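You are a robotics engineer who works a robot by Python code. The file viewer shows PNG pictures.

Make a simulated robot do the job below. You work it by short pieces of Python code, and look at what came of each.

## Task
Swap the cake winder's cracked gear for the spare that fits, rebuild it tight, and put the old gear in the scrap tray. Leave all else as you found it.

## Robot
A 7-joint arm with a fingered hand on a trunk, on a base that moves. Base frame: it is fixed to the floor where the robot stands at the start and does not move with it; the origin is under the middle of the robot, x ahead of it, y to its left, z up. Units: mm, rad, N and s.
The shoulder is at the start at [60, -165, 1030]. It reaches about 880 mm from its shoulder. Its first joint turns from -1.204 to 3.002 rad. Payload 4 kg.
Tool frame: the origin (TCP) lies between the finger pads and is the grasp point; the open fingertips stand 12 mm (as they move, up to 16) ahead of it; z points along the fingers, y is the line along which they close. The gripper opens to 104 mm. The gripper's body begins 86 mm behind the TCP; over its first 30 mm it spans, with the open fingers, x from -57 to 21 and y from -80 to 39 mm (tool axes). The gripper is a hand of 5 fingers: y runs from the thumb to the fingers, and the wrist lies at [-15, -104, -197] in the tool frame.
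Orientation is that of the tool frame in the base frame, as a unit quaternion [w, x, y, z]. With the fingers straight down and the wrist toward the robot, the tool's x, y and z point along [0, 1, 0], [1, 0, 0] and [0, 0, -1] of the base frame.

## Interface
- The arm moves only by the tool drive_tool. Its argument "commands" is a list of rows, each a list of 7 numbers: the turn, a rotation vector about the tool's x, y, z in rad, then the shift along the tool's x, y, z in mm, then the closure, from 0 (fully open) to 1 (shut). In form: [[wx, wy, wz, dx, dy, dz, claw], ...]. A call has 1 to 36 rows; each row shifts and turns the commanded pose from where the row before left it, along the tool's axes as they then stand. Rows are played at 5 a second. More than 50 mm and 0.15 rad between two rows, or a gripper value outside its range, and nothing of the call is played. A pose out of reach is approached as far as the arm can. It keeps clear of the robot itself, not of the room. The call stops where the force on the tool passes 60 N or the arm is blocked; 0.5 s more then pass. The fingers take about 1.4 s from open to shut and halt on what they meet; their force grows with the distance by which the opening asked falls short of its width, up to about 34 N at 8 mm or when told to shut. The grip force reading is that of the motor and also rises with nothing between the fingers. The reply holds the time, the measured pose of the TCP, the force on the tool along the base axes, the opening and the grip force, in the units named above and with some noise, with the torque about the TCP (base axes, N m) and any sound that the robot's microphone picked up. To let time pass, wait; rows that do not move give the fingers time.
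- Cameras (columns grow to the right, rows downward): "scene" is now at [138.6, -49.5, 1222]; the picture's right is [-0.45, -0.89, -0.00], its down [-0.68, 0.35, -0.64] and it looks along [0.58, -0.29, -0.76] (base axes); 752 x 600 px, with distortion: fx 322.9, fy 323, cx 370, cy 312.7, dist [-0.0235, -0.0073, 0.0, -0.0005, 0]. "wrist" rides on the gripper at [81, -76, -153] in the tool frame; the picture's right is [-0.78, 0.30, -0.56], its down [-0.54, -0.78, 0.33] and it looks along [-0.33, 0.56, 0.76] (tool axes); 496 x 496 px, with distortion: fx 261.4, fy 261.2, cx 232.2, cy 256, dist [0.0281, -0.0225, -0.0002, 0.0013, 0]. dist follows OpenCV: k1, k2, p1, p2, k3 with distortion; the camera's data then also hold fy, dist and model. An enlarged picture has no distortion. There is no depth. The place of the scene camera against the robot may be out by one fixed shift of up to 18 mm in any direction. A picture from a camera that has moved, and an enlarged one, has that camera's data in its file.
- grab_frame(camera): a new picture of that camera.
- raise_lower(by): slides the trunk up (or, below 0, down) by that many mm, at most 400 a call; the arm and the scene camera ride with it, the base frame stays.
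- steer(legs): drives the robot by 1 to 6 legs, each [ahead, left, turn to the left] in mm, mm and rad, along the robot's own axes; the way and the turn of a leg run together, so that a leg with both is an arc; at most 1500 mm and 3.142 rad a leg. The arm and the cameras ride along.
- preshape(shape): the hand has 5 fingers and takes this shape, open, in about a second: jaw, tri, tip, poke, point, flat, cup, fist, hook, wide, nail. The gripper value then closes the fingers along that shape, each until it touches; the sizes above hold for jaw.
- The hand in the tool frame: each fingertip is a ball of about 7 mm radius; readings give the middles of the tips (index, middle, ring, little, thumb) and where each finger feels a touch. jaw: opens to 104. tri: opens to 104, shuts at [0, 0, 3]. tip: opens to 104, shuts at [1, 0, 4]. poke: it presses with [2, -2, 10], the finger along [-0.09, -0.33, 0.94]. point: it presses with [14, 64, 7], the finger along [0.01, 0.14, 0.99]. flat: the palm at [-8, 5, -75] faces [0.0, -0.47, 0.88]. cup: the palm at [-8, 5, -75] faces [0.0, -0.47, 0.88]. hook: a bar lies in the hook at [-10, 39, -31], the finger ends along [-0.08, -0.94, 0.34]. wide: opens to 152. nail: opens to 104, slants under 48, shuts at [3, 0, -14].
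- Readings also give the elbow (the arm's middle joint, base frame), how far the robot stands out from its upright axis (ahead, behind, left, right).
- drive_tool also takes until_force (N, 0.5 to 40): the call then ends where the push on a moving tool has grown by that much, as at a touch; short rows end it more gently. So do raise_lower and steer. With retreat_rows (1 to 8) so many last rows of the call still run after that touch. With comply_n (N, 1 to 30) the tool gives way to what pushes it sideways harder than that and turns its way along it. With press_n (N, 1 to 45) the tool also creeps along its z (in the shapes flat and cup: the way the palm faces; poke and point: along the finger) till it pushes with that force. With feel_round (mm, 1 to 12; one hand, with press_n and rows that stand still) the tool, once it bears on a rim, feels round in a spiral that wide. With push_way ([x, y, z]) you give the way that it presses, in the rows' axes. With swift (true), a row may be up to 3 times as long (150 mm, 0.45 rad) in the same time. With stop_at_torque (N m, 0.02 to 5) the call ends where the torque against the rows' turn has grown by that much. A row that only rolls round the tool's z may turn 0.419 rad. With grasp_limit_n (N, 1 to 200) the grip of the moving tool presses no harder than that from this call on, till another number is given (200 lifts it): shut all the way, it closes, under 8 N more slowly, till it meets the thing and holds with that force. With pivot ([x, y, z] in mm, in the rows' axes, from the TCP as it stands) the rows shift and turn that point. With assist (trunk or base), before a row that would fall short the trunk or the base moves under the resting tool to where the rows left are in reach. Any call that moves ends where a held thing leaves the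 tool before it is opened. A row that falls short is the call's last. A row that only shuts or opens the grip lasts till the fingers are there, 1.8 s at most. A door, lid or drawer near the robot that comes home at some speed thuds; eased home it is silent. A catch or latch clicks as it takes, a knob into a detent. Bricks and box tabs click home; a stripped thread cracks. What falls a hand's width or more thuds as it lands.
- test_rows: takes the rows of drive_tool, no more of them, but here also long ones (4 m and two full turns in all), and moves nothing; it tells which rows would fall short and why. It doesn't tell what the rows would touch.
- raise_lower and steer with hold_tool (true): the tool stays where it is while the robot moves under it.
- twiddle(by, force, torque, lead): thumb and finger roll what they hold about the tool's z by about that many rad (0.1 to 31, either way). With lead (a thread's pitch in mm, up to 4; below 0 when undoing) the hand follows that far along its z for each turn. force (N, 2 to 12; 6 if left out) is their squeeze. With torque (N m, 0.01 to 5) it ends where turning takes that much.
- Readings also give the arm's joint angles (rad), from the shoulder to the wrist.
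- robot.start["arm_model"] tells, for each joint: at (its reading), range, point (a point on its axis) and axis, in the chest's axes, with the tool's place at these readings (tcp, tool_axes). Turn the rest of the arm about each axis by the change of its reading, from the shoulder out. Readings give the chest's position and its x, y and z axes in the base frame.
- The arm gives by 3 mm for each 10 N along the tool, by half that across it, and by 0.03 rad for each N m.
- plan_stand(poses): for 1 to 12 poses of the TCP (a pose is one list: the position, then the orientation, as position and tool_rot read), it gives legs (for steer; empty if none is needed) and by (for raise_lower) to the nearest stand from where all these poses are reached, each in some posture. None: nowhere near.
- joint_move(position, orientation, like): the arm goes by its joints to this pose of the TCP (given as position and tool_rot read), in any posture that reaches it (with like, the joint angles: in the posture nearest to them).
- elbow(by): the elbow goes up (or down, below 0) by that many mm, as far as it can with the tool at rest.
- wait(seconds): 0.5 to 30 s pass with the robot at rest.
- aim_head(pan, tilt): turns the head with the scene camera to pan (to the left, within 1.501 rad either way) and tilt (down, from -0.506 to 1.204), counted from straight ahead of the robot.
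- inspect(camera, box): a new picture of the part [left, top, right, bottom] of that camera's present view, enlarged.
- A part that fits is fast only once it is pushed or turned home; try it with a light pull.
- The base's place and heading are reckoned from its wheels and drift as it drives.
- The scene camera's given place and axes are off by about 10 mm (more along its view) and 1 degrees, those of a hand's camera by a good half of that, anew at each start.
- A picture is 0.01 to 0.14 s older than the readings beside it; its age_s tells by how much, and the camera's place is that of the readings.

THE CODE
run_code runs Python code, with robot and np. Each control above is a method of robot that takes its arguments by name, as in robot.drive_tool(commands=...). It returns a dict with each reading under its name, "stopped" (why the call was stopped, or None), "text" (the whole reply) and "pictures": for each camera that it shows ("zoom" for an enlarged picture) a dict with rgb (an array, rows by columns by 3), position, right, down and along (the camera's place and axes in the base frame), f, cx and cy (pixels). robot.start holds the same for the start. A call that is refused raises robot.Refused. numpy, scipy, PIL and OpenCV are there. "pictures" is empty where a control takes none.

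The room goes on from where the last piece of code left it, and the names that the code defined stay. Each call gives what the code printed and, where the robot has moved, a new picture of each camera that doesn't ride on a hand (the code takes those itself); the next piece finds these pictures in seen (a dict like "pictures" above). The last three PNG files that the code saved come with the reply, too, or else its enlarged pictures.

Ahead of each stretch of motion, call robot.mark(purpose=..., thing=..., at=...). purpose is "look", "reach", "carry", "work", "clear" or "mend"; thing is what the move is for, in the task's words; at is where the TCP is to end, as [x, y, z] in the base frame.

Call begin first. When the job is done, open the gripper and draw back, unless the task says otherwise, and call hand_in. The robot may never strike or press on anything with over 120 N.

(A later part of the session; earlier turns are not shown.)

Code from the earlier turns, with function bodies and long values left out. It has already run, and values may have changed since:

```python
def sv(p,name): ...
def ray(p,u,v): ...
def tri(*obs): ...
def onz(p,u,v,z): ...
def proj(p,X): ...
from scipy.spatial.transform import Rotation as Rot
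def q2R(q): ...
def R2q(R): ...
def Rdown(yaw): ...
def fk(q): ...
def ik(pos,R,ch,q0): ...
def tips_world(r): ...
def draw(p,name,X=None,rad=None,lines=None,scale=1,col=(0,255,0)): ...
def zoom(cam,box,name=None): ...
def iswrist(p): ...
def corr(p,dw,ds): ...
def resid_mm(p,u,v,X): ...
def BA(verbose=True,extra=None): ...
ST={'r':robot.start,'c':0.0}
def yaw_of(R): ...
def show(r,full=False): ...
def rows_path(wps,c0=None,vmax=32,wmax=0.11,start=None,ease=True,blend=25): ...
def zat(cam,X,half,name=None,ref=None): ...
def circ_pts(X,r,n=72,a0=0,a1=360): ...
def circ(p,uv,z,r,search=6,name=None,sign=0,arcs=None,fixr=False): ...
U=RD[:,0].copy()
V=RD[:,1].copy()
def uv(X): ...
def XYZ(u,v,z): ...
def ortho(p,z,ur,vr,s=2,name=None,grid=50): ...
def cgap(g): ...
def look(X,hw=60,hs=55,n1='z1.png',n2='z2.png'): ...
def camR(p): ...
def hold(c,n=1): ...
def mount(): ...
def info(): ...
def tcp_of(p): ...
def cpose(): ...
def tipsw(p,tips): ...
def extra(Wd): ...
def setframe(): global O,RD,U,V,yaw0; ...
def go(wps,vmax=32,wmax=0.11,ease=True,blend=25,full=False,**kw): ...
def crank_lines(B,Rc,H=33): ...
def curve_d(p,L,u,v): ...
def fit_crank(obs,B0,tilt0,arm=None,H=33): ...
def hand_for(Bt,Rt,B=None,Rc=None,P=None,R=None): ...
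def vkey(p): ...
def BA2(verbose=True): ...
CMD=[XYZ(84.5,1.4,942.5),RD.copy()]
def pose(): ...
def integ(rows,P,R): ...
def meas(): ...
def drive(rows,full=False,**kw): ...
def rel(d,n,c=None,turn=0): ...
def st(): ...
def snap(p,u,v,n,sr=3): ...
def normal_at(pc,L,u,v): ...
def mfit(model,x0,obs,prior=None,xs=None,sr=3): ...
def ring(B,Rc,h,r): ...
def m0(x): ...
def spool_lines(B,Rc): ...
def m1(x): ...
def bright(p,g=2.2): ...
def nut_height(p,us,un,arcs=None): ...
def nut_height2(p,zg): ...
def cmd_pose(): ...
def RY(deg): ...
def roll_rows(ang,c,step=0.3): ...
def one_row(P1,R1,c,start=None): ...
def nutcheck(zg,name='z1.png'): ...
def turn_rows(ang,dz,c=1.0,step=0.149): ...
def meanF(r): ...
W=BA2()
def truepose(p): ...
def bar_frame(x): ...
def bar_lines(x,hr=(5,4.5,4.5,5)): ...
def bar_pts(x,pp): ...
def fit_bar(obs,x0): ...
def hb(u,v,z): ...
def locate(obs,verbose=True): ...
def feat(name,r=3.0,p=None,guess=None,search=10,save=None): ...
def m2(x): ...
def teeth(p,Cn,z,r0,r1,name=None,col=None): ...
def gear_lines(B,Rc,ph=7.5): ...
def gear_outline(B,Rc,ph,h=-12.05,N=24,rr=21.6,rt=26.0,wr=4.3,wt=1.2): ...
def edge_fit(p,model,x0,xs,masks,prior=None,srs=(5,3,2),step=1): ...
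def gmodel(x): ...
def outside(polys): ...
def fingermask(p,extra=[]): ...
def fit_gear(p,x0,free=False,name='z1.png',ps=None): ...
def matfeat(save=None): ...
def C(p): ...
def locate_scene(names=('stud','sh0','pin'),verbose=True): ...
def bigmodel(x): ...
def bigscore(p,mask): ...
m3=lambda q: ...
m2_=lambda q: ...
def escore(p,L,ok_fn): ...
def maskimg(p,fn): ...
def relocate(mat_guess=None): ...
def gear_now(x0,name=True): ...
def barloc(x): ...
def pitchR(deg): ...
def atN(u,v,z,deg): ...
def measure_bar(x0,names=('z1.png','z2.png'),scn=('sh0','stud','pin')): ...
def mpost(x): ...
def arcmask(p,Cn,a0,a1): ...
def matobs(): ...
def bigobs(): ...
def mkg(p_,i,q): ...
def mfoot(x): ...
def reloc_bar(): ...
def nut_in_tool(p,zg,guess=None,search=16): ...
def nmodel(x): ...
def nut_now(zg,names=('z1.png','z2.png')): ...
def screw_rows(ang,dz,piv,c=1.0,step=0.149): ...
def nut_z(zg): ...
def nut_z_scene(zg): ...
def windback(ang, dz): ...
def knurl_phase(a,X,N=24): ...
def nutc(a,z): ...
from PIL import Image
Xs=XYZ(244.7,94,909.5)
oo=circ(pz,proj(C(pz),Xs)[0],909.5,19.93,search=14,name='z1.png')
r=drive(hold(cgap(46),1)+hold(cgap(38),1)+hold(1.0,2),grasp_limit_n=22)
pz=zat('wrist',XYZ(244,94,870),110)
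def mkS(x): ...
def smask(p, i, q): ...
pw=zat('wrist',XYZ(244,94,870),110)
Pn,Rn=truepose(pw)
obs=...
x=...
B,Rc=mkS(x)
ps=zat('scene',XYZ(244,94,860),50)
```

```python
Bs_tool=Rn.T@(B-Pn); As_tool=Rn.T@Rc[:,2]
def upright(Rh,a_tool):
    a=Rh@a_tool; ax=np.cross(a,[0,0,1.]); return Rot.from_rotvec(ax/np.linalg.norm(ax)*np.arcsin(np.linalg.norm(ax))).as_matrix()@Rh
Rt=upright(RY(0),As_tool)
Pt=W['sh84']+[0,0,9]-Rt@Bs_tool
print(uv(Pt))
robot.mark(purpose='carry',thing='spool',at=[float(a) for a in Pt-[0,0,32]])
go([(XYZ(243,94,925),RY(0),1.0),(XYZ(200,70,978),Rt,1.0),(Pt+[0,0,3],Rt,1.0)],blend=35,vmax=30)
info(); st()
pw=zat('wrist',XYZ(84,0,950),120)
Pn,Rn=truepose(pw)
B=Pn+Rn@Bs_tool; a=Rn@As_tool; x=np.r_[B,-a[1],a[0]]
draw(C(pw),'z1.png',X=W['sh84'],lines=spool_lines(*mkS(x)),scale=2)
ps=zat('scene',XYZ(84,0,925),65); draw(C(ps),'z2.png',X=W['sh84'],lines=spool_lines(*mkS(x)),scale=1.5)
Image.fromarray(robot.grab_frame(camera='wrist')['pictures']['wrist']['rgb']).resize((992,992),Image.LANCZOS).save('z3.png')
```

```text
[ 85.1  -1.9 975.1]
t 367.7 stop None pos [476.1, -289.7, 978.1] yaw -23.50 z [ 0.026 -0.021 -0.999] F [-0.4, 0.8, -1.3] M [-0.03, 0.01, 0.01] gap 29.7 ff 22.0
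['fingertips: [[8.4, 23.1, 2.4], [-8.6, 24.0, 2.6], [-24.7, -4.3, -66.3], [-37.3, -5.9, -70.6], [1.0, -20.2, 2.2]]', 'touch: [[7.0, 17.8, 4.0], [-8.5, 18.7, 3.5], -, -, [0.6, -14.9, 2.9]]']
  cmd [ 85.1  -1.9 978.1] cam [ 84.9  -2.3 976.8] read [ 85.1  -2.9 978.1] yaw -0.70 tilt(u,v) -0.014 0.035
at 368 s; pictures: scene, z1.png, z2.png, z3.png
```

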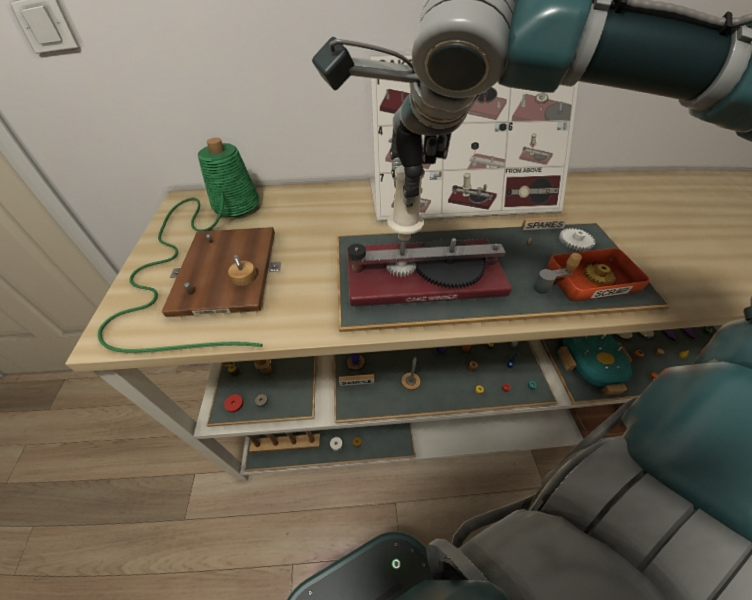

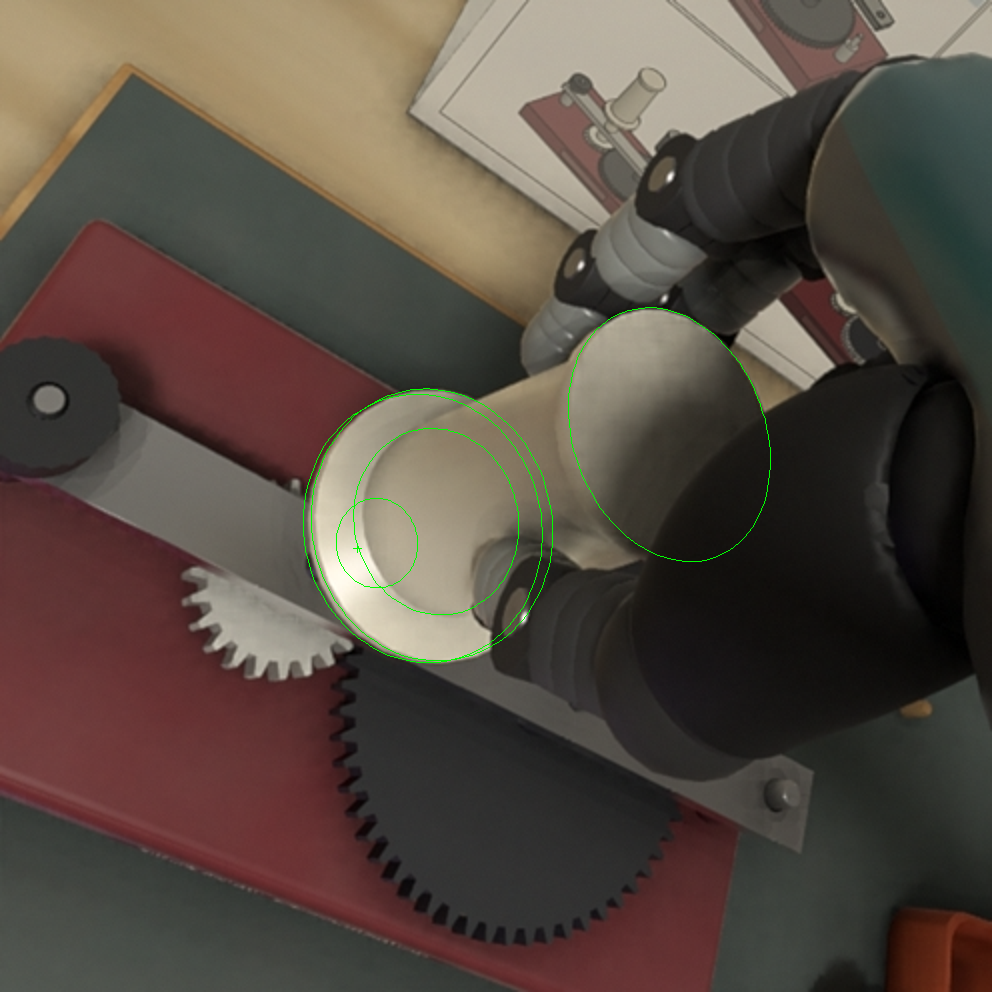

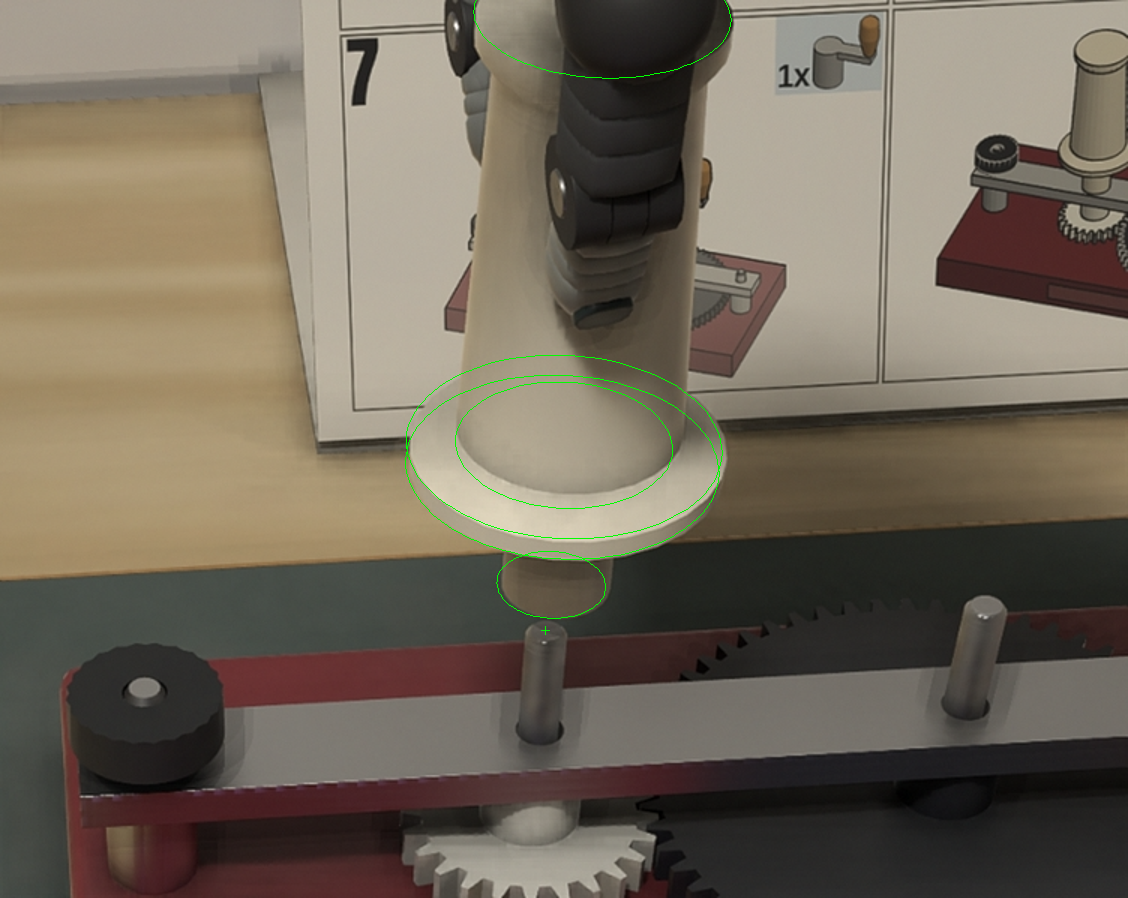

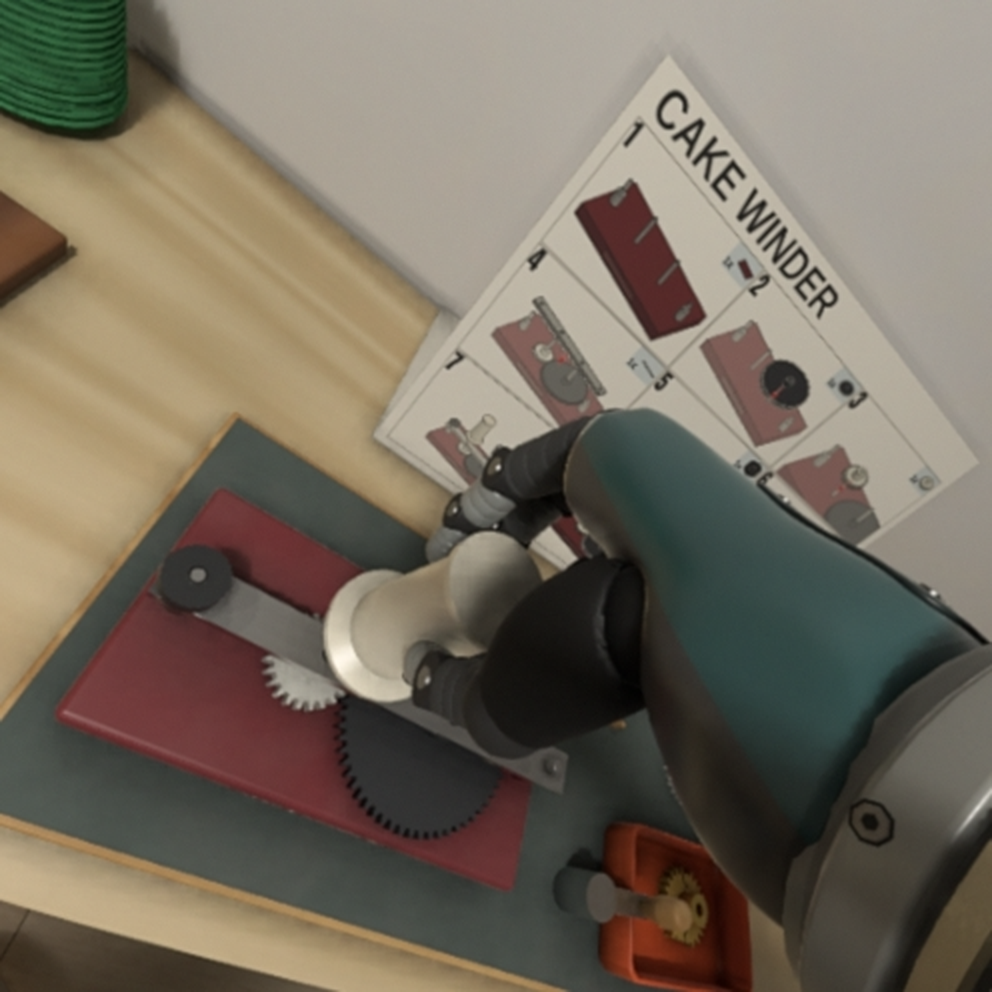

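```python
locate_scene(('stud','sh0','pin'))
locate([matobs(),feat('stud')])
pw=zat('wrist',XYZ(84,0,950),120); ps=zat('scene',XYZ(84,0,925),65)
def sc(l,s): return [((u+.5)/s-.5,(v+.5)/s-.5) for u,v in l]
obs=[(pw,2,sc([(430,390),(390,397),(350,424),(455,392),(330,590),(360,630),(400,655),(316,520)],2)),
     (pw,1,sc([(308,500),(310,550),(325,600),(352,635),(400,659),(440,661)],2)),
     (pw,4,sc([(580,345),(610,315),(650,307),(690,316),(730,345),(752,380),(570,400),(578,460),(600,505)],2)),
     (ps,0,sc([(503,590),(520,609),(555,618),(590,611),(608,593)],1.5)),
     (ps,1,sc([(412,478),(440,516),(490,546),(570,559),(650,544),(700,514),(722,480)],1.5)),
     (ps,2,sc([(409,440),(425,405),(445,388),(722,440),(708,412),(695,398)],1.5)),
     (ps,4,sc([(476,15),(492,45),(520,63),(729,30),(718,47)],1.5))]
x=mfit(lambda x:spool_lines(*mkS(x)),x,obs,xs=[1,1,1,.02,.02])
B,Rc=mkS(x); Pn,Rn=truepose(pw); print(uv(B),Rc[:,2]@U,Rc[:,2]@V,'in tool',Rn.T@(B-Pn),Rn.T@Rc[:,2])
draw(C(pw),'z1.png',X=W['sh84'],lines=spool_lines(B,Rc),scale=2)
draw(C(ps),'z2.png',X=W['sh84'],lines=spool_lines(B,Rc)+[ring(W['sh84'],np.eye(3),-1,4)],scale=1.5)
```

```text
circle [ 508.3 -221.7  877.8] r 2.97 uv 373.5 301.5 inl 120 / 120
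circle [ 445.8 -369.5  885.9] r 3.12 uv 374.4 300.1 inl 96 / 99
circle [ 416.4 -439.5  869.9] r 3.22 uv 373.9 303.0 inl 76 / 94
  scene shift [ 0.1 -0.2 -0.3] [ 0.13 -0.12 -0.16  0.05  0.04  0.07]
  edge fit n 26 inl 26 med 0.12
circle [ 508.2 -222.7  877.8] r 3.00 uv 253.0 249.9 inl 120 / 120
  shift [-0.2  1.   0.5] res [-0.22 -0.12  0.21  0.12] true TCP [ 85.7  -2.8 977.3] cmd [ 85.1  -1.9 978.1]
fit rms 1.40 max 5.1
[ 83.2   0.1 896.3] 0.00489323970669828 -0.0014030973996377119 in tool [-1.383  0.108 81.112] [-0.009  0.033 -0.999]
at 368 s; pictures: z1.png, z2.png
```

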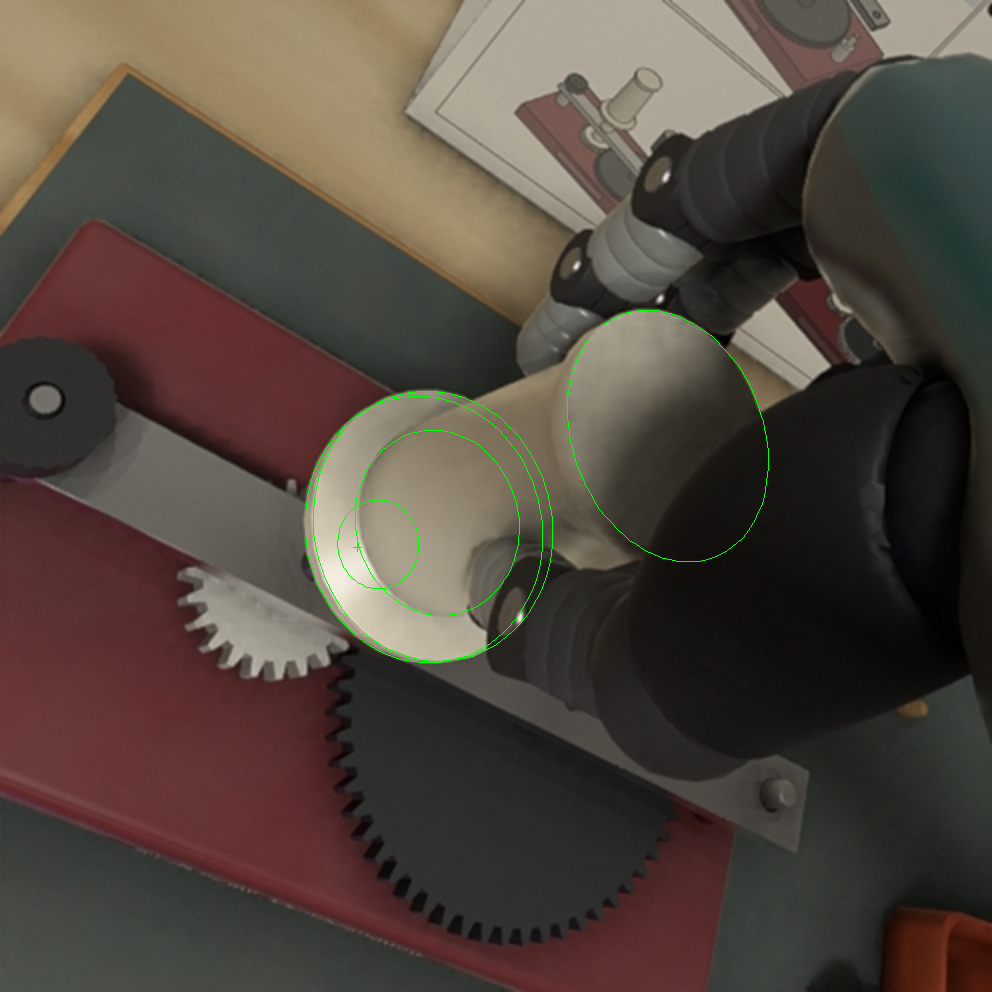

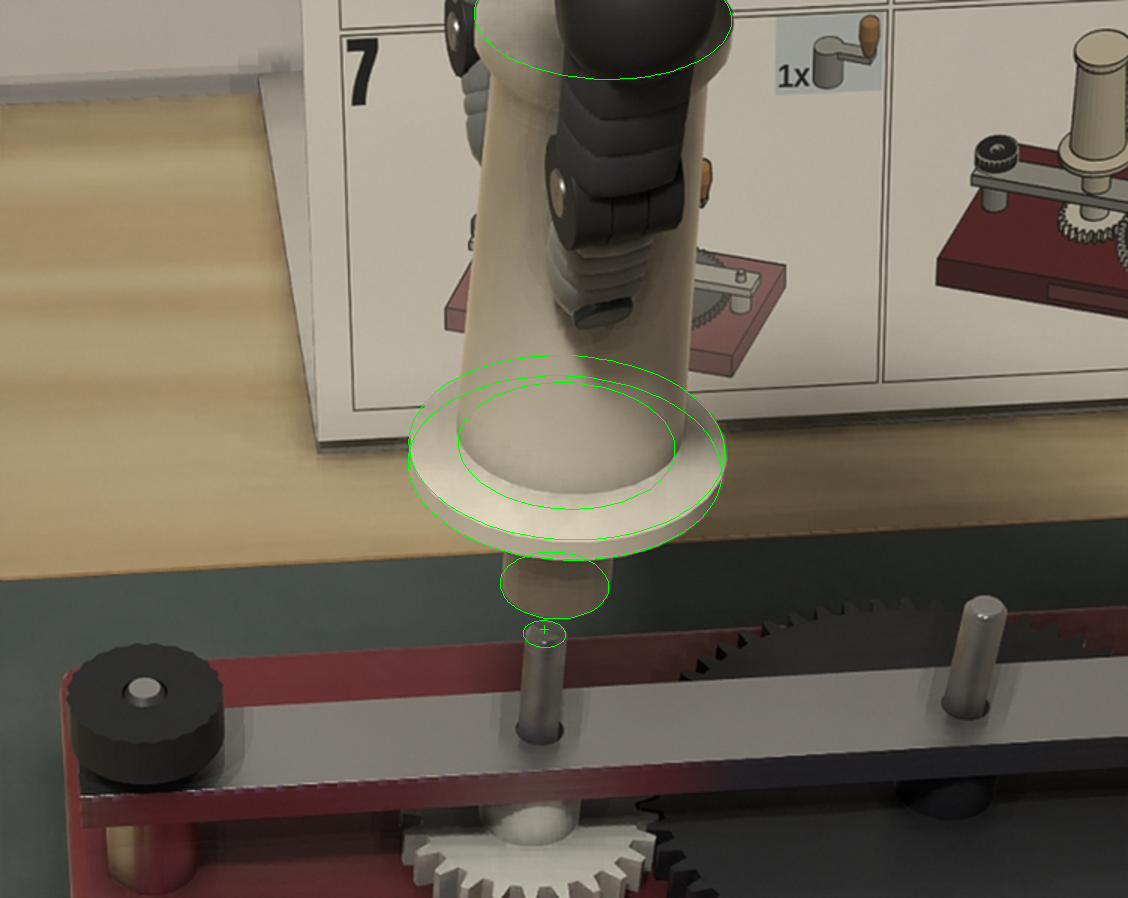

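```python
obs2=[(p,i,[(u-2.2,v) for u,v in q]) if p is pw else (p,i,q) for p,i,q in obs]
x=mfit(lambda x:spool_lines(*mkS(x)),x,obs2,xs=[1,1,1,.02,.02],sr=2)
B,Rc=mkS(x); Pn,Rn=truepose(pw); print(uv(B),Rc[:,2]@U,Rc[:,2]@V,'in tool',Rn.T@(B-Pn),Rn.T@Rc[:,2])
draw(C(pw),'z1.png',X=W['sh84'],lines=spool_lines(B,Rc),scale=2)
ps2=zat('scene',XYZ(84,0,895),26)
draw(C(ps2),'z2.png',X=W['sh84'],lines=spool_lines(B,Rc)+[ring(W['sh84'],np.eye(3),-1,4)],scale=1.5)
```

```text
fit rms 1.19 max 4.6
[ 83.2  -0.1 896.4] 0.007183597025871111 -0.002756958477487776 in tool [-1.37   0.004 80.944] [-0.006  0.032 -0.999]
at 368 s; pictures: z1.png, z2.png
```

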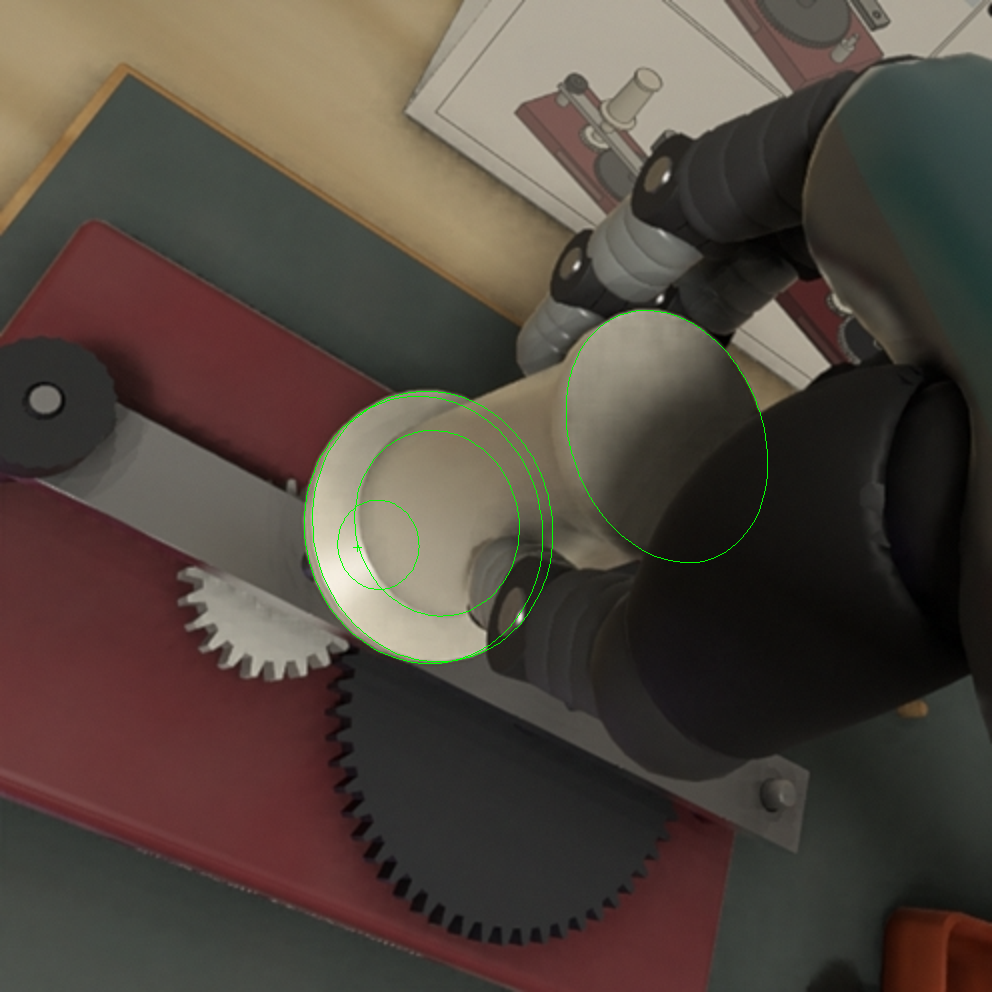

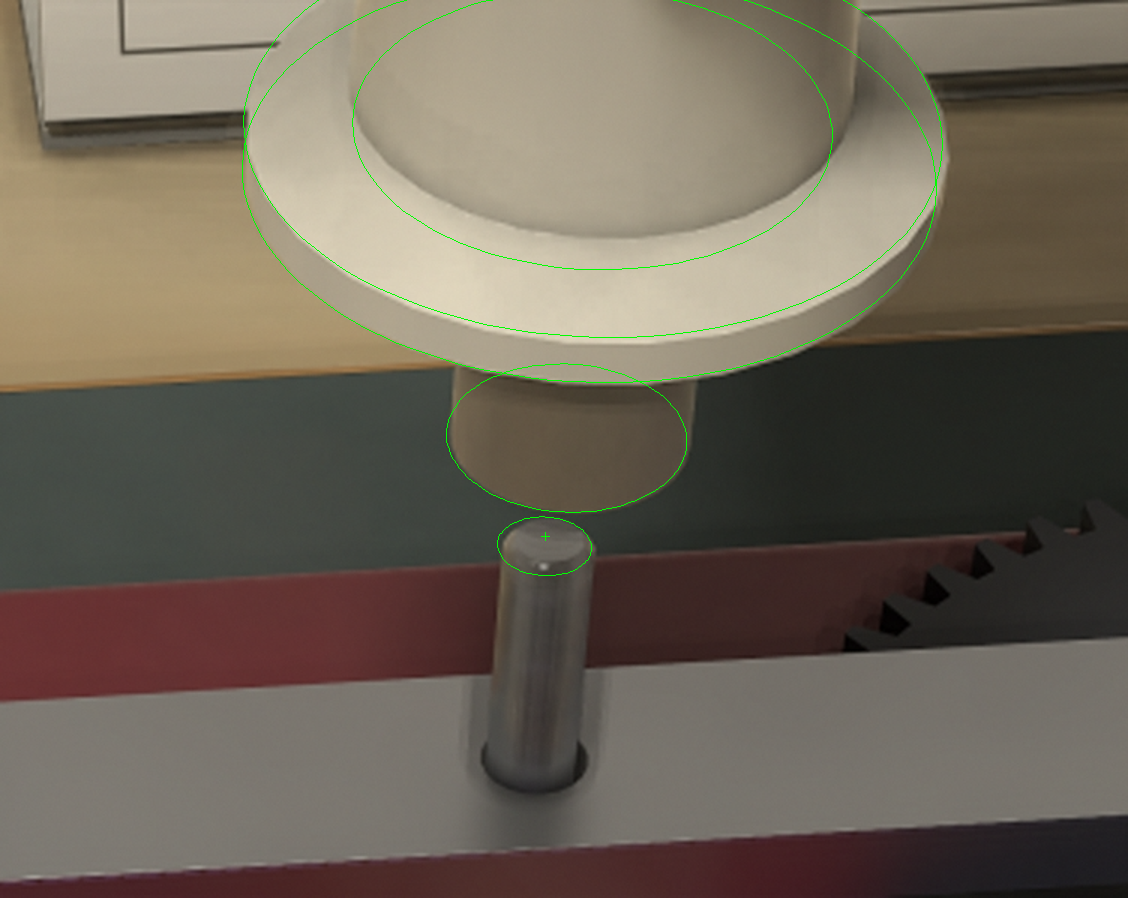

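```python
rows=rel(1.0*U+0.3*V+[0,0,-7],2,1.0)+rel([0,0,-8],4,1.0)+rel([0,0,-21],6,1.0)
r=drive(rows,until_force=5); info(); st()
ps2=zat('scene',XYZ(84,0,880),32,'z2.png')
```

```text
t 370.5 stop None pos [476.5, -288.9, 942.3] yaw -23.50 z [ 0.024 -0.022 -0.999] F [0.4, 0.6, 1.5] M [0.06, 0.0, 0.01] gap 29.7 ff 21.7
['fingertips: [[8.5, 22.6, 2.8], [-8.6, 24.0, 2.6], [-24.7, -4.3, -66.3], [-37.3, -5.9, -70.6], [-0.6, -20.2, 1.6]]', 'touch: [[6.7, 18.2, 3.0], [-9.2, 19.4, 2.7], -, -, [-1.2, -15.5, 3.0]]']
  cmd [ 86.1  -1.6 942.1] cam [ 86.1  -2.5 942. ] read [ 86.   -2.8 942.3] yaw -0.57 tilt(u,v) -0.015 0.035
at 370 s; pictures: scene, z2.png
```

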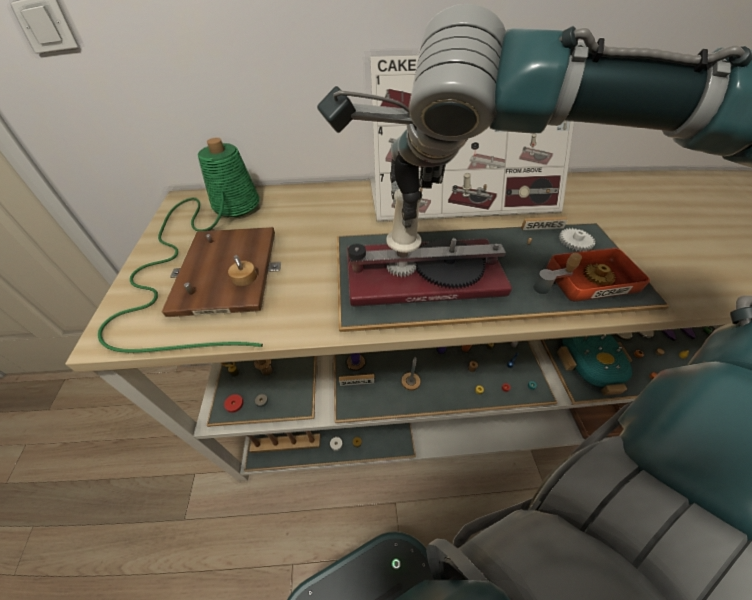

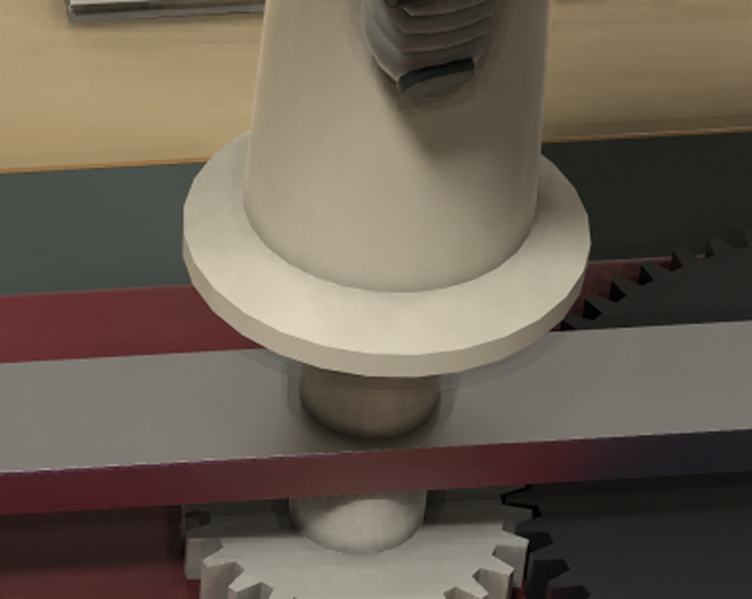

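```python
robot.mark(purpose='work',thing='spool',at=[float(a) for a in CMD[0]-[0,0,1]])
P_seat=CMD[0].copy()
r=drive(rel([0,0,-6],4,1.0)+hold(1.0,2),until_force=16); info(); st()
ps2=zat('scene',XYZ(84,0,880),32,'z2.png')
draw(C(ps2),'z1.png',lines=spool_lines(np.r_[W['sh84'][:2],862.31],np.eye(3)),scale=1.5)
```

```text
t 371.8 stop None pos [476.9, -288.1, 941.3] yaw -23.50 z [ 0.031 -0.025 -0.999] F [0.5, -0.3, 11.8] M [-0.05, 0.02, -0.03] gap 29.9 ff 22.0
['mean force: [0.48, 0.48, 10.99]', 'fingertips: [[8.5, 22.6, 2.8], [-8.6, 24.0, 2.6], [-24.7, -4.3, -66.3], [-37.3, -5.9, -70.6], [-0.6, -20.2, 1.6]]', 'touch: [[5.9, 18.2, 3.6], [-9.2, 18.9, 3.3], -, -, [-1.0, -15.1, 2.6]]']
  cmd [ 86.1  -1.6 936.1] cam [ 86.5  -2.9 942.1] read [ 86.9  -2.8 941.3] yaw -0.59 tilt(u,v) -0.014 0.039
at 372 s; pictures: scene, z2.png, z1.png
```

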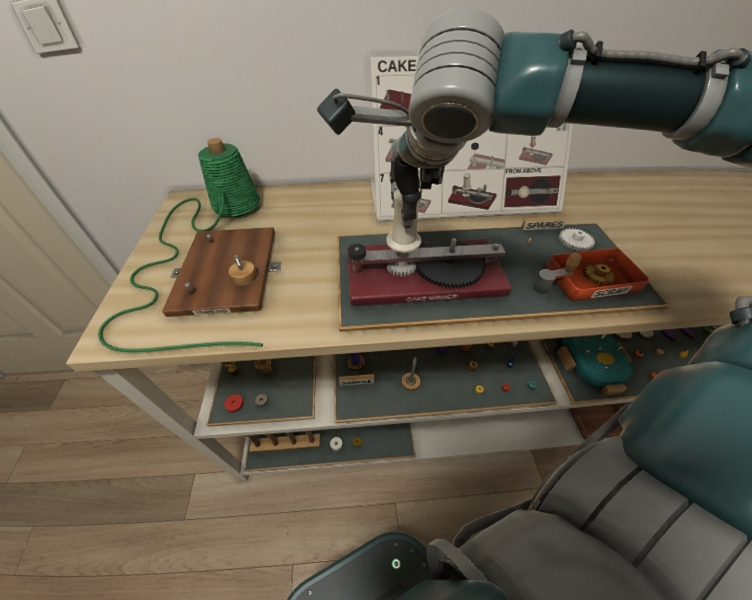

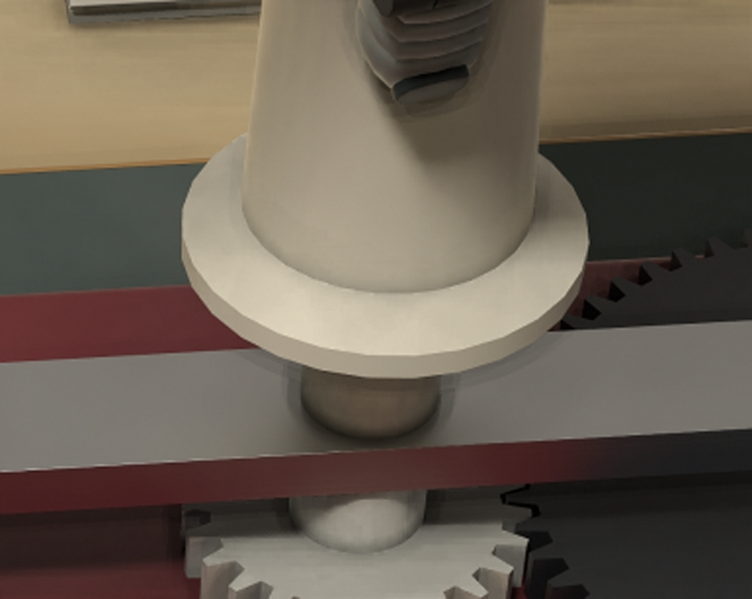

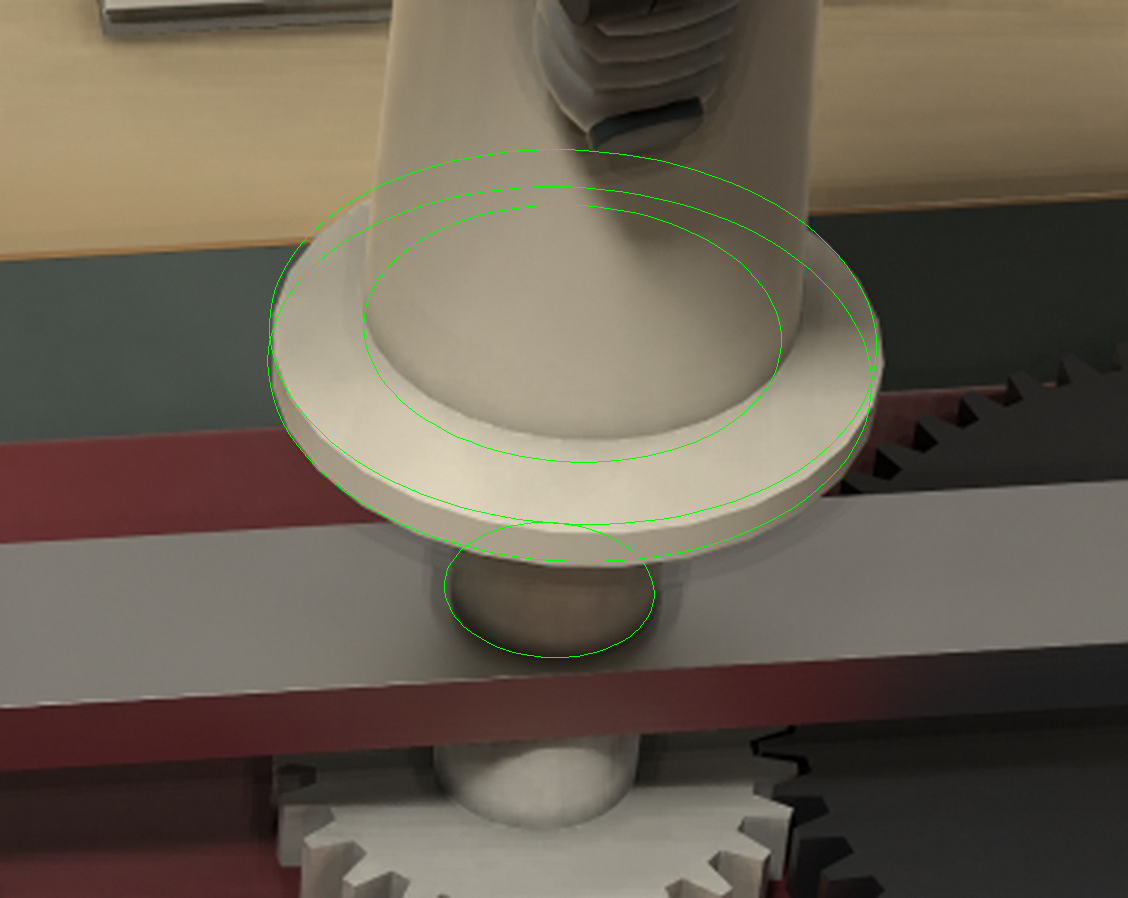

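```python
r=drive(rel([0,0,-5],3,1.0)+hold(1.0,2),until_force=13); info(); st()
ps2=zat('scene',XYZ(84,0,880),32,'z1.png')
Pc=CMD[0].copy(); 
r=drive(rel([0,0,P_seat[2]+2.5-Pc[2]],4,1.0)+hold(1.0,3)); info(); st()
ps3=zat('scene',XYZ(84,0,880),32,'z2.png')
```

```text
t 373.0 stop None pos [476.2, -287.7, 942.1] yaw -23.50 z [ 0.036 -0.026 -0.999] F [-0.5, -1.4, 19.5] M [-0.05, -0.01, -0.04] gap 30.7 ff 22.1
['mean force: [0.17, -0.6, 19.46]', 'fingertips: [[8.9, 21.7, 3.3], [-9.0, 23.9, 3.1], [-24.7, -4.3, -66.3], [-37.3, -5.9, -70.6], [-0.6, -20.2, 1.6]]', 'touch: [[5.5, 18.2, 2.6], [-9.1, 20.6, 3.6], -, -, [-1.3, -14.9, 2.2]]']
  cmd [ 86.1  -1.6 931.1] cam [ 86.9  -2.3 941.8] read [ 87.   -3.6 942.1] yaw -0.66 tilt(u,v) -0.011 0.045
t 374.5 stop None pos [476.6, -288.3, 943.3] yaw -23.50 z [ 0.025 -0.024 -0.999] F [0.2, -0.5, -0.3] M [-0.03, -0.05, 0.0] gap 29.3 ff 21.9
['mean force: [0.69, -0.21, -0.79]', 'fingertips: [[8.9, 21.7, 3.3], [-9.5, 24.1, 3.9], [-24.7, -4.3, -66.3], [-37.3, -5.9, -70.6], [-0.6, -20.2, 1.6]]', 'touch: [[6.1, 17.9, 4.3], [-8.4, 18.9, 3.7], -, -, [-0.7, -15.1, 3.4]]']
  cmd [ 86.1  -1.6 944.6] cam [ 86.6  -3.8 943.7] read [ 86.6  -3.  943.3] yaw -0.64 tilt(u,v) -0.017 0.033
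at 375 s; pictures: scene, z1.png, z2.png
```

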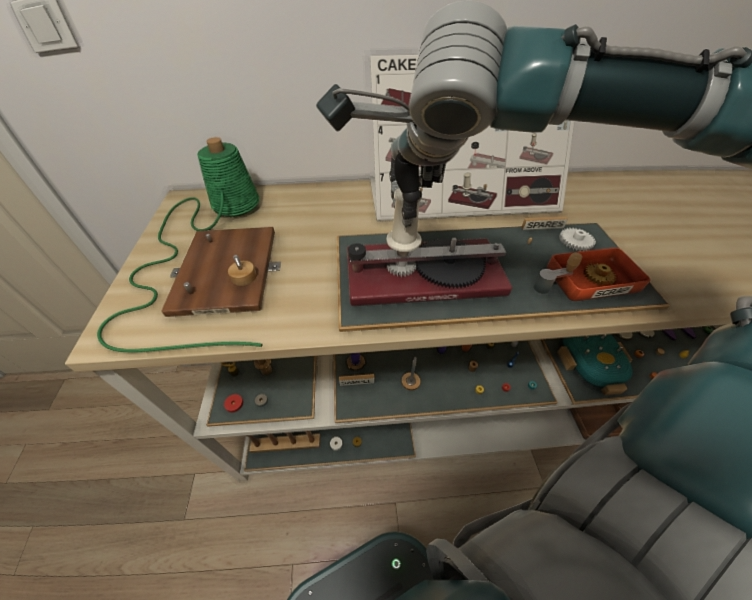

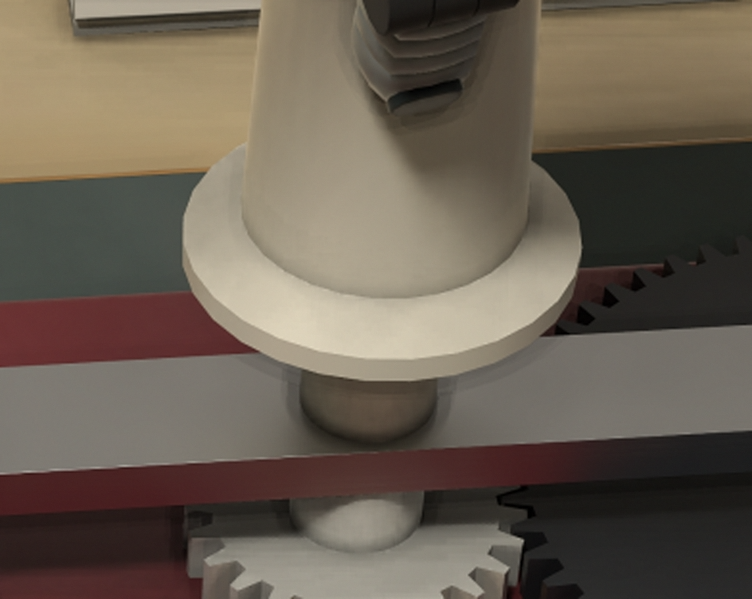

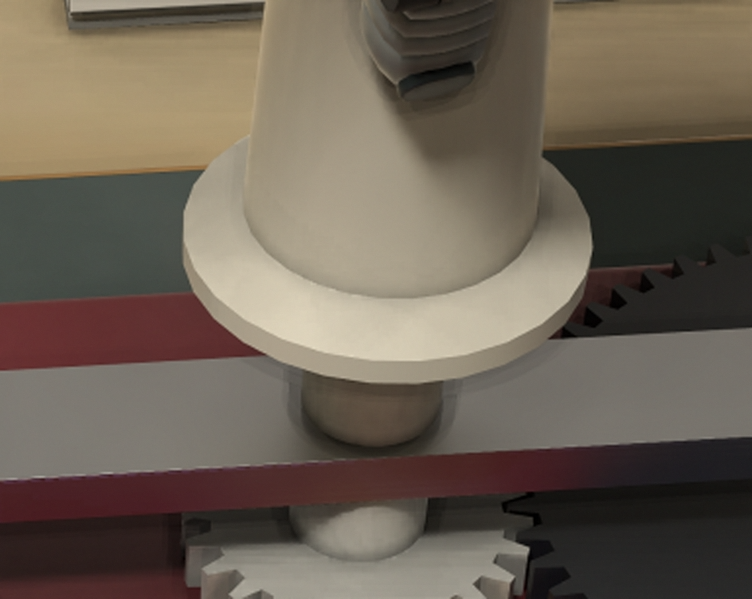

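```python
r=drive(rel([0,0,3],2,1.0)+hold(1.0,3),until_force=4); info(); st()
ps3=zat('scene',XYZ(84,0,880),32,'z2.png')
```

```text
t 375.7 stop None pos [476.4, -289.1, 947.2] yaw -23.50 z [ 0.025 -0.024 -0.999] F [0.7, 1.3, -0.4] M [0.03, -0.01, 0.02] gap 29.3 ff 21.9
['mean force: [0.46, 0.22, -0.32]', 'fingertips: [[8.9, 21.7, 3.3], [-9.5, 24.1, 3.9], [-24.7, -4.3, -66.3], [-37.3, -5.9, -70.6], [-0.6, -20.2, 1.6]]', 'touch: [[6.2, 18.1, 4.6], [-8.2, 18.9, 4.2], -, -, [-0.5, -15.7, 3.3]]']
  cmd [ 86.1  -1.6 947.6] cam [ 85.4  -2.8 948.4] read [ 85.8  -2.8 947.2] yaw -0.67 tilt(u,v) -0.015 0.034
at 376 s; pictures: scene, z2.png
```

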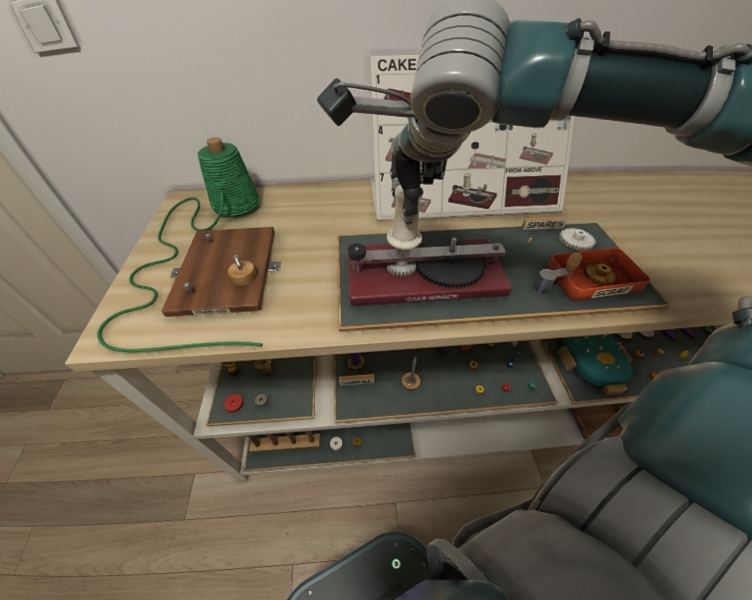

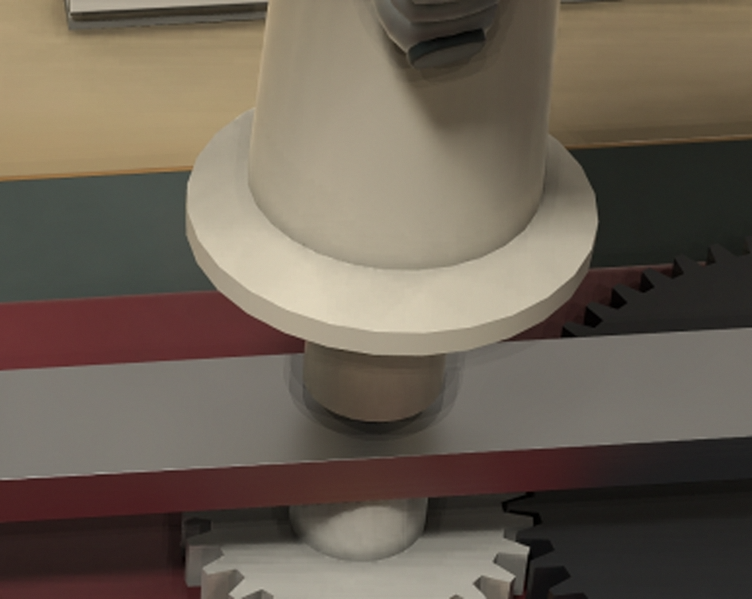

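```python
zoom('scene',[430,120,570,232],'z1.png');
zoom('scene',[505,128,570,180],'z2.png');
zoom('scene',[440,165,510,221],'z3.png');
import os; print(sorted(os.listdir('.')))
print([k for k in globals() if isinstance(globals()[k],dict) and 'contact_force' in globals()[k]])
```

```text
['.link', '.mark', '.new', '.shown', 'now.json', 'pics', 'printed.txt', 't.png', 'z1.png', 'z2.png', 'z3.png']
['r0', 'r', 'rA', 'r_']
at 376 s; pictures: z1.png, z2.png, z3.png
```

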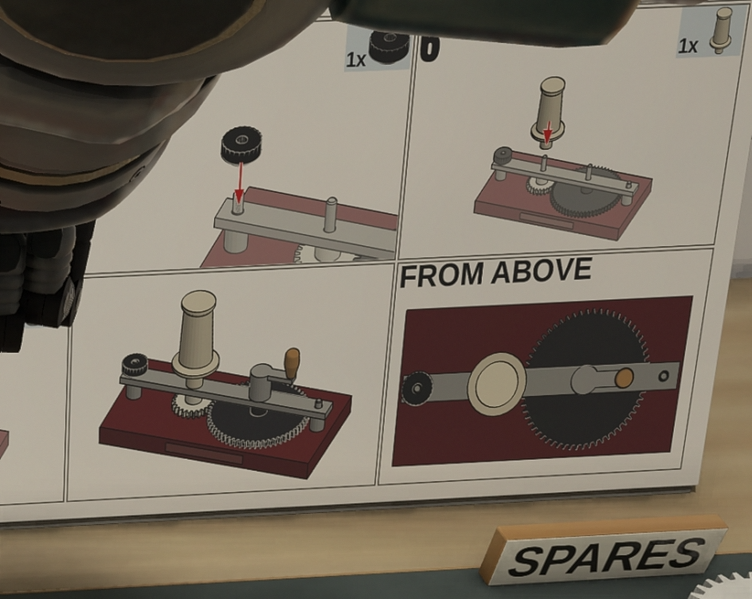

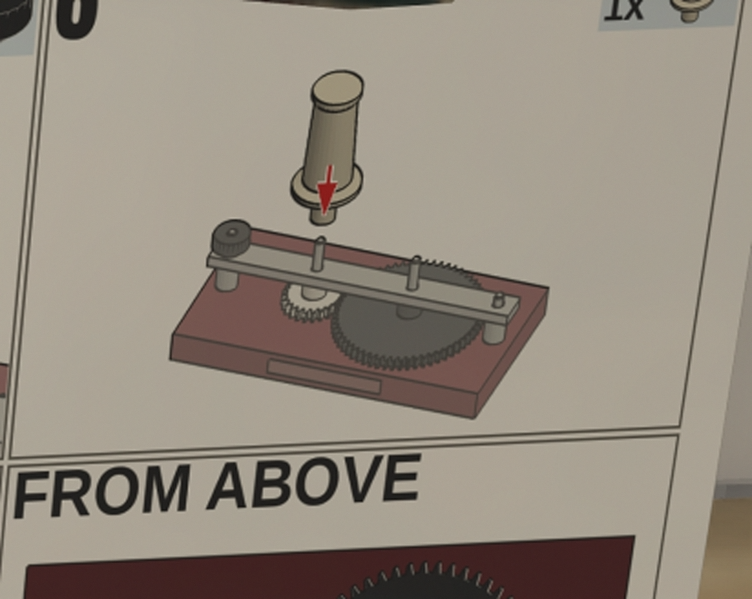

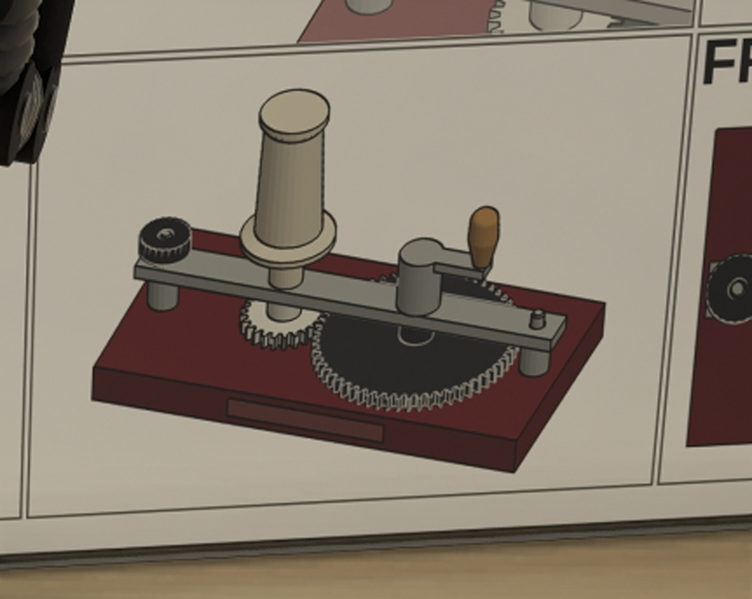

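```python
r=drive(rel([0,0,-6],2,1.0)+rel([0,0,-15],5,1.0)+hold(1.0,2),until_force=32,grasp_limit_n=34); info(); st()
ps3=zat('scene',XYZ(84,0,880),32,'z2.png')
```

```text
t 377.7 stop None pos [475.8, -288.2, 941.4] yaw -23.50 z [ 0.044 -0.024 -0.999] F [0.5, 1.3, 28.4] M [0.01, 0.1, -0.01] gap 25.9 ff 33.6
['mean force: [-0.36, 1.42, 27.03]', 'fingertips: [[9.5, 21.2, 4.1], [-12.1, 22.6, 3.9], [-24.7, -4.3, -66.3], [-37.3, -5.9, -70.6], [0.8, -19.7, 2.4]]', 'touch: [[7.2, 17.7, 4.6], [-10.8, 19.4, 4.9], -, -, [-1.2, -15.0, 2.6]]']
  cmd [ 86.1  -1.6 926.6] cam [ 86.1  -3.1 942.7] read [ 86.4  -3.7 941.4] yaw -0.59 tilt(u,v) -0.009 0.053
at 378 s; pictures: scene, z2.png
```

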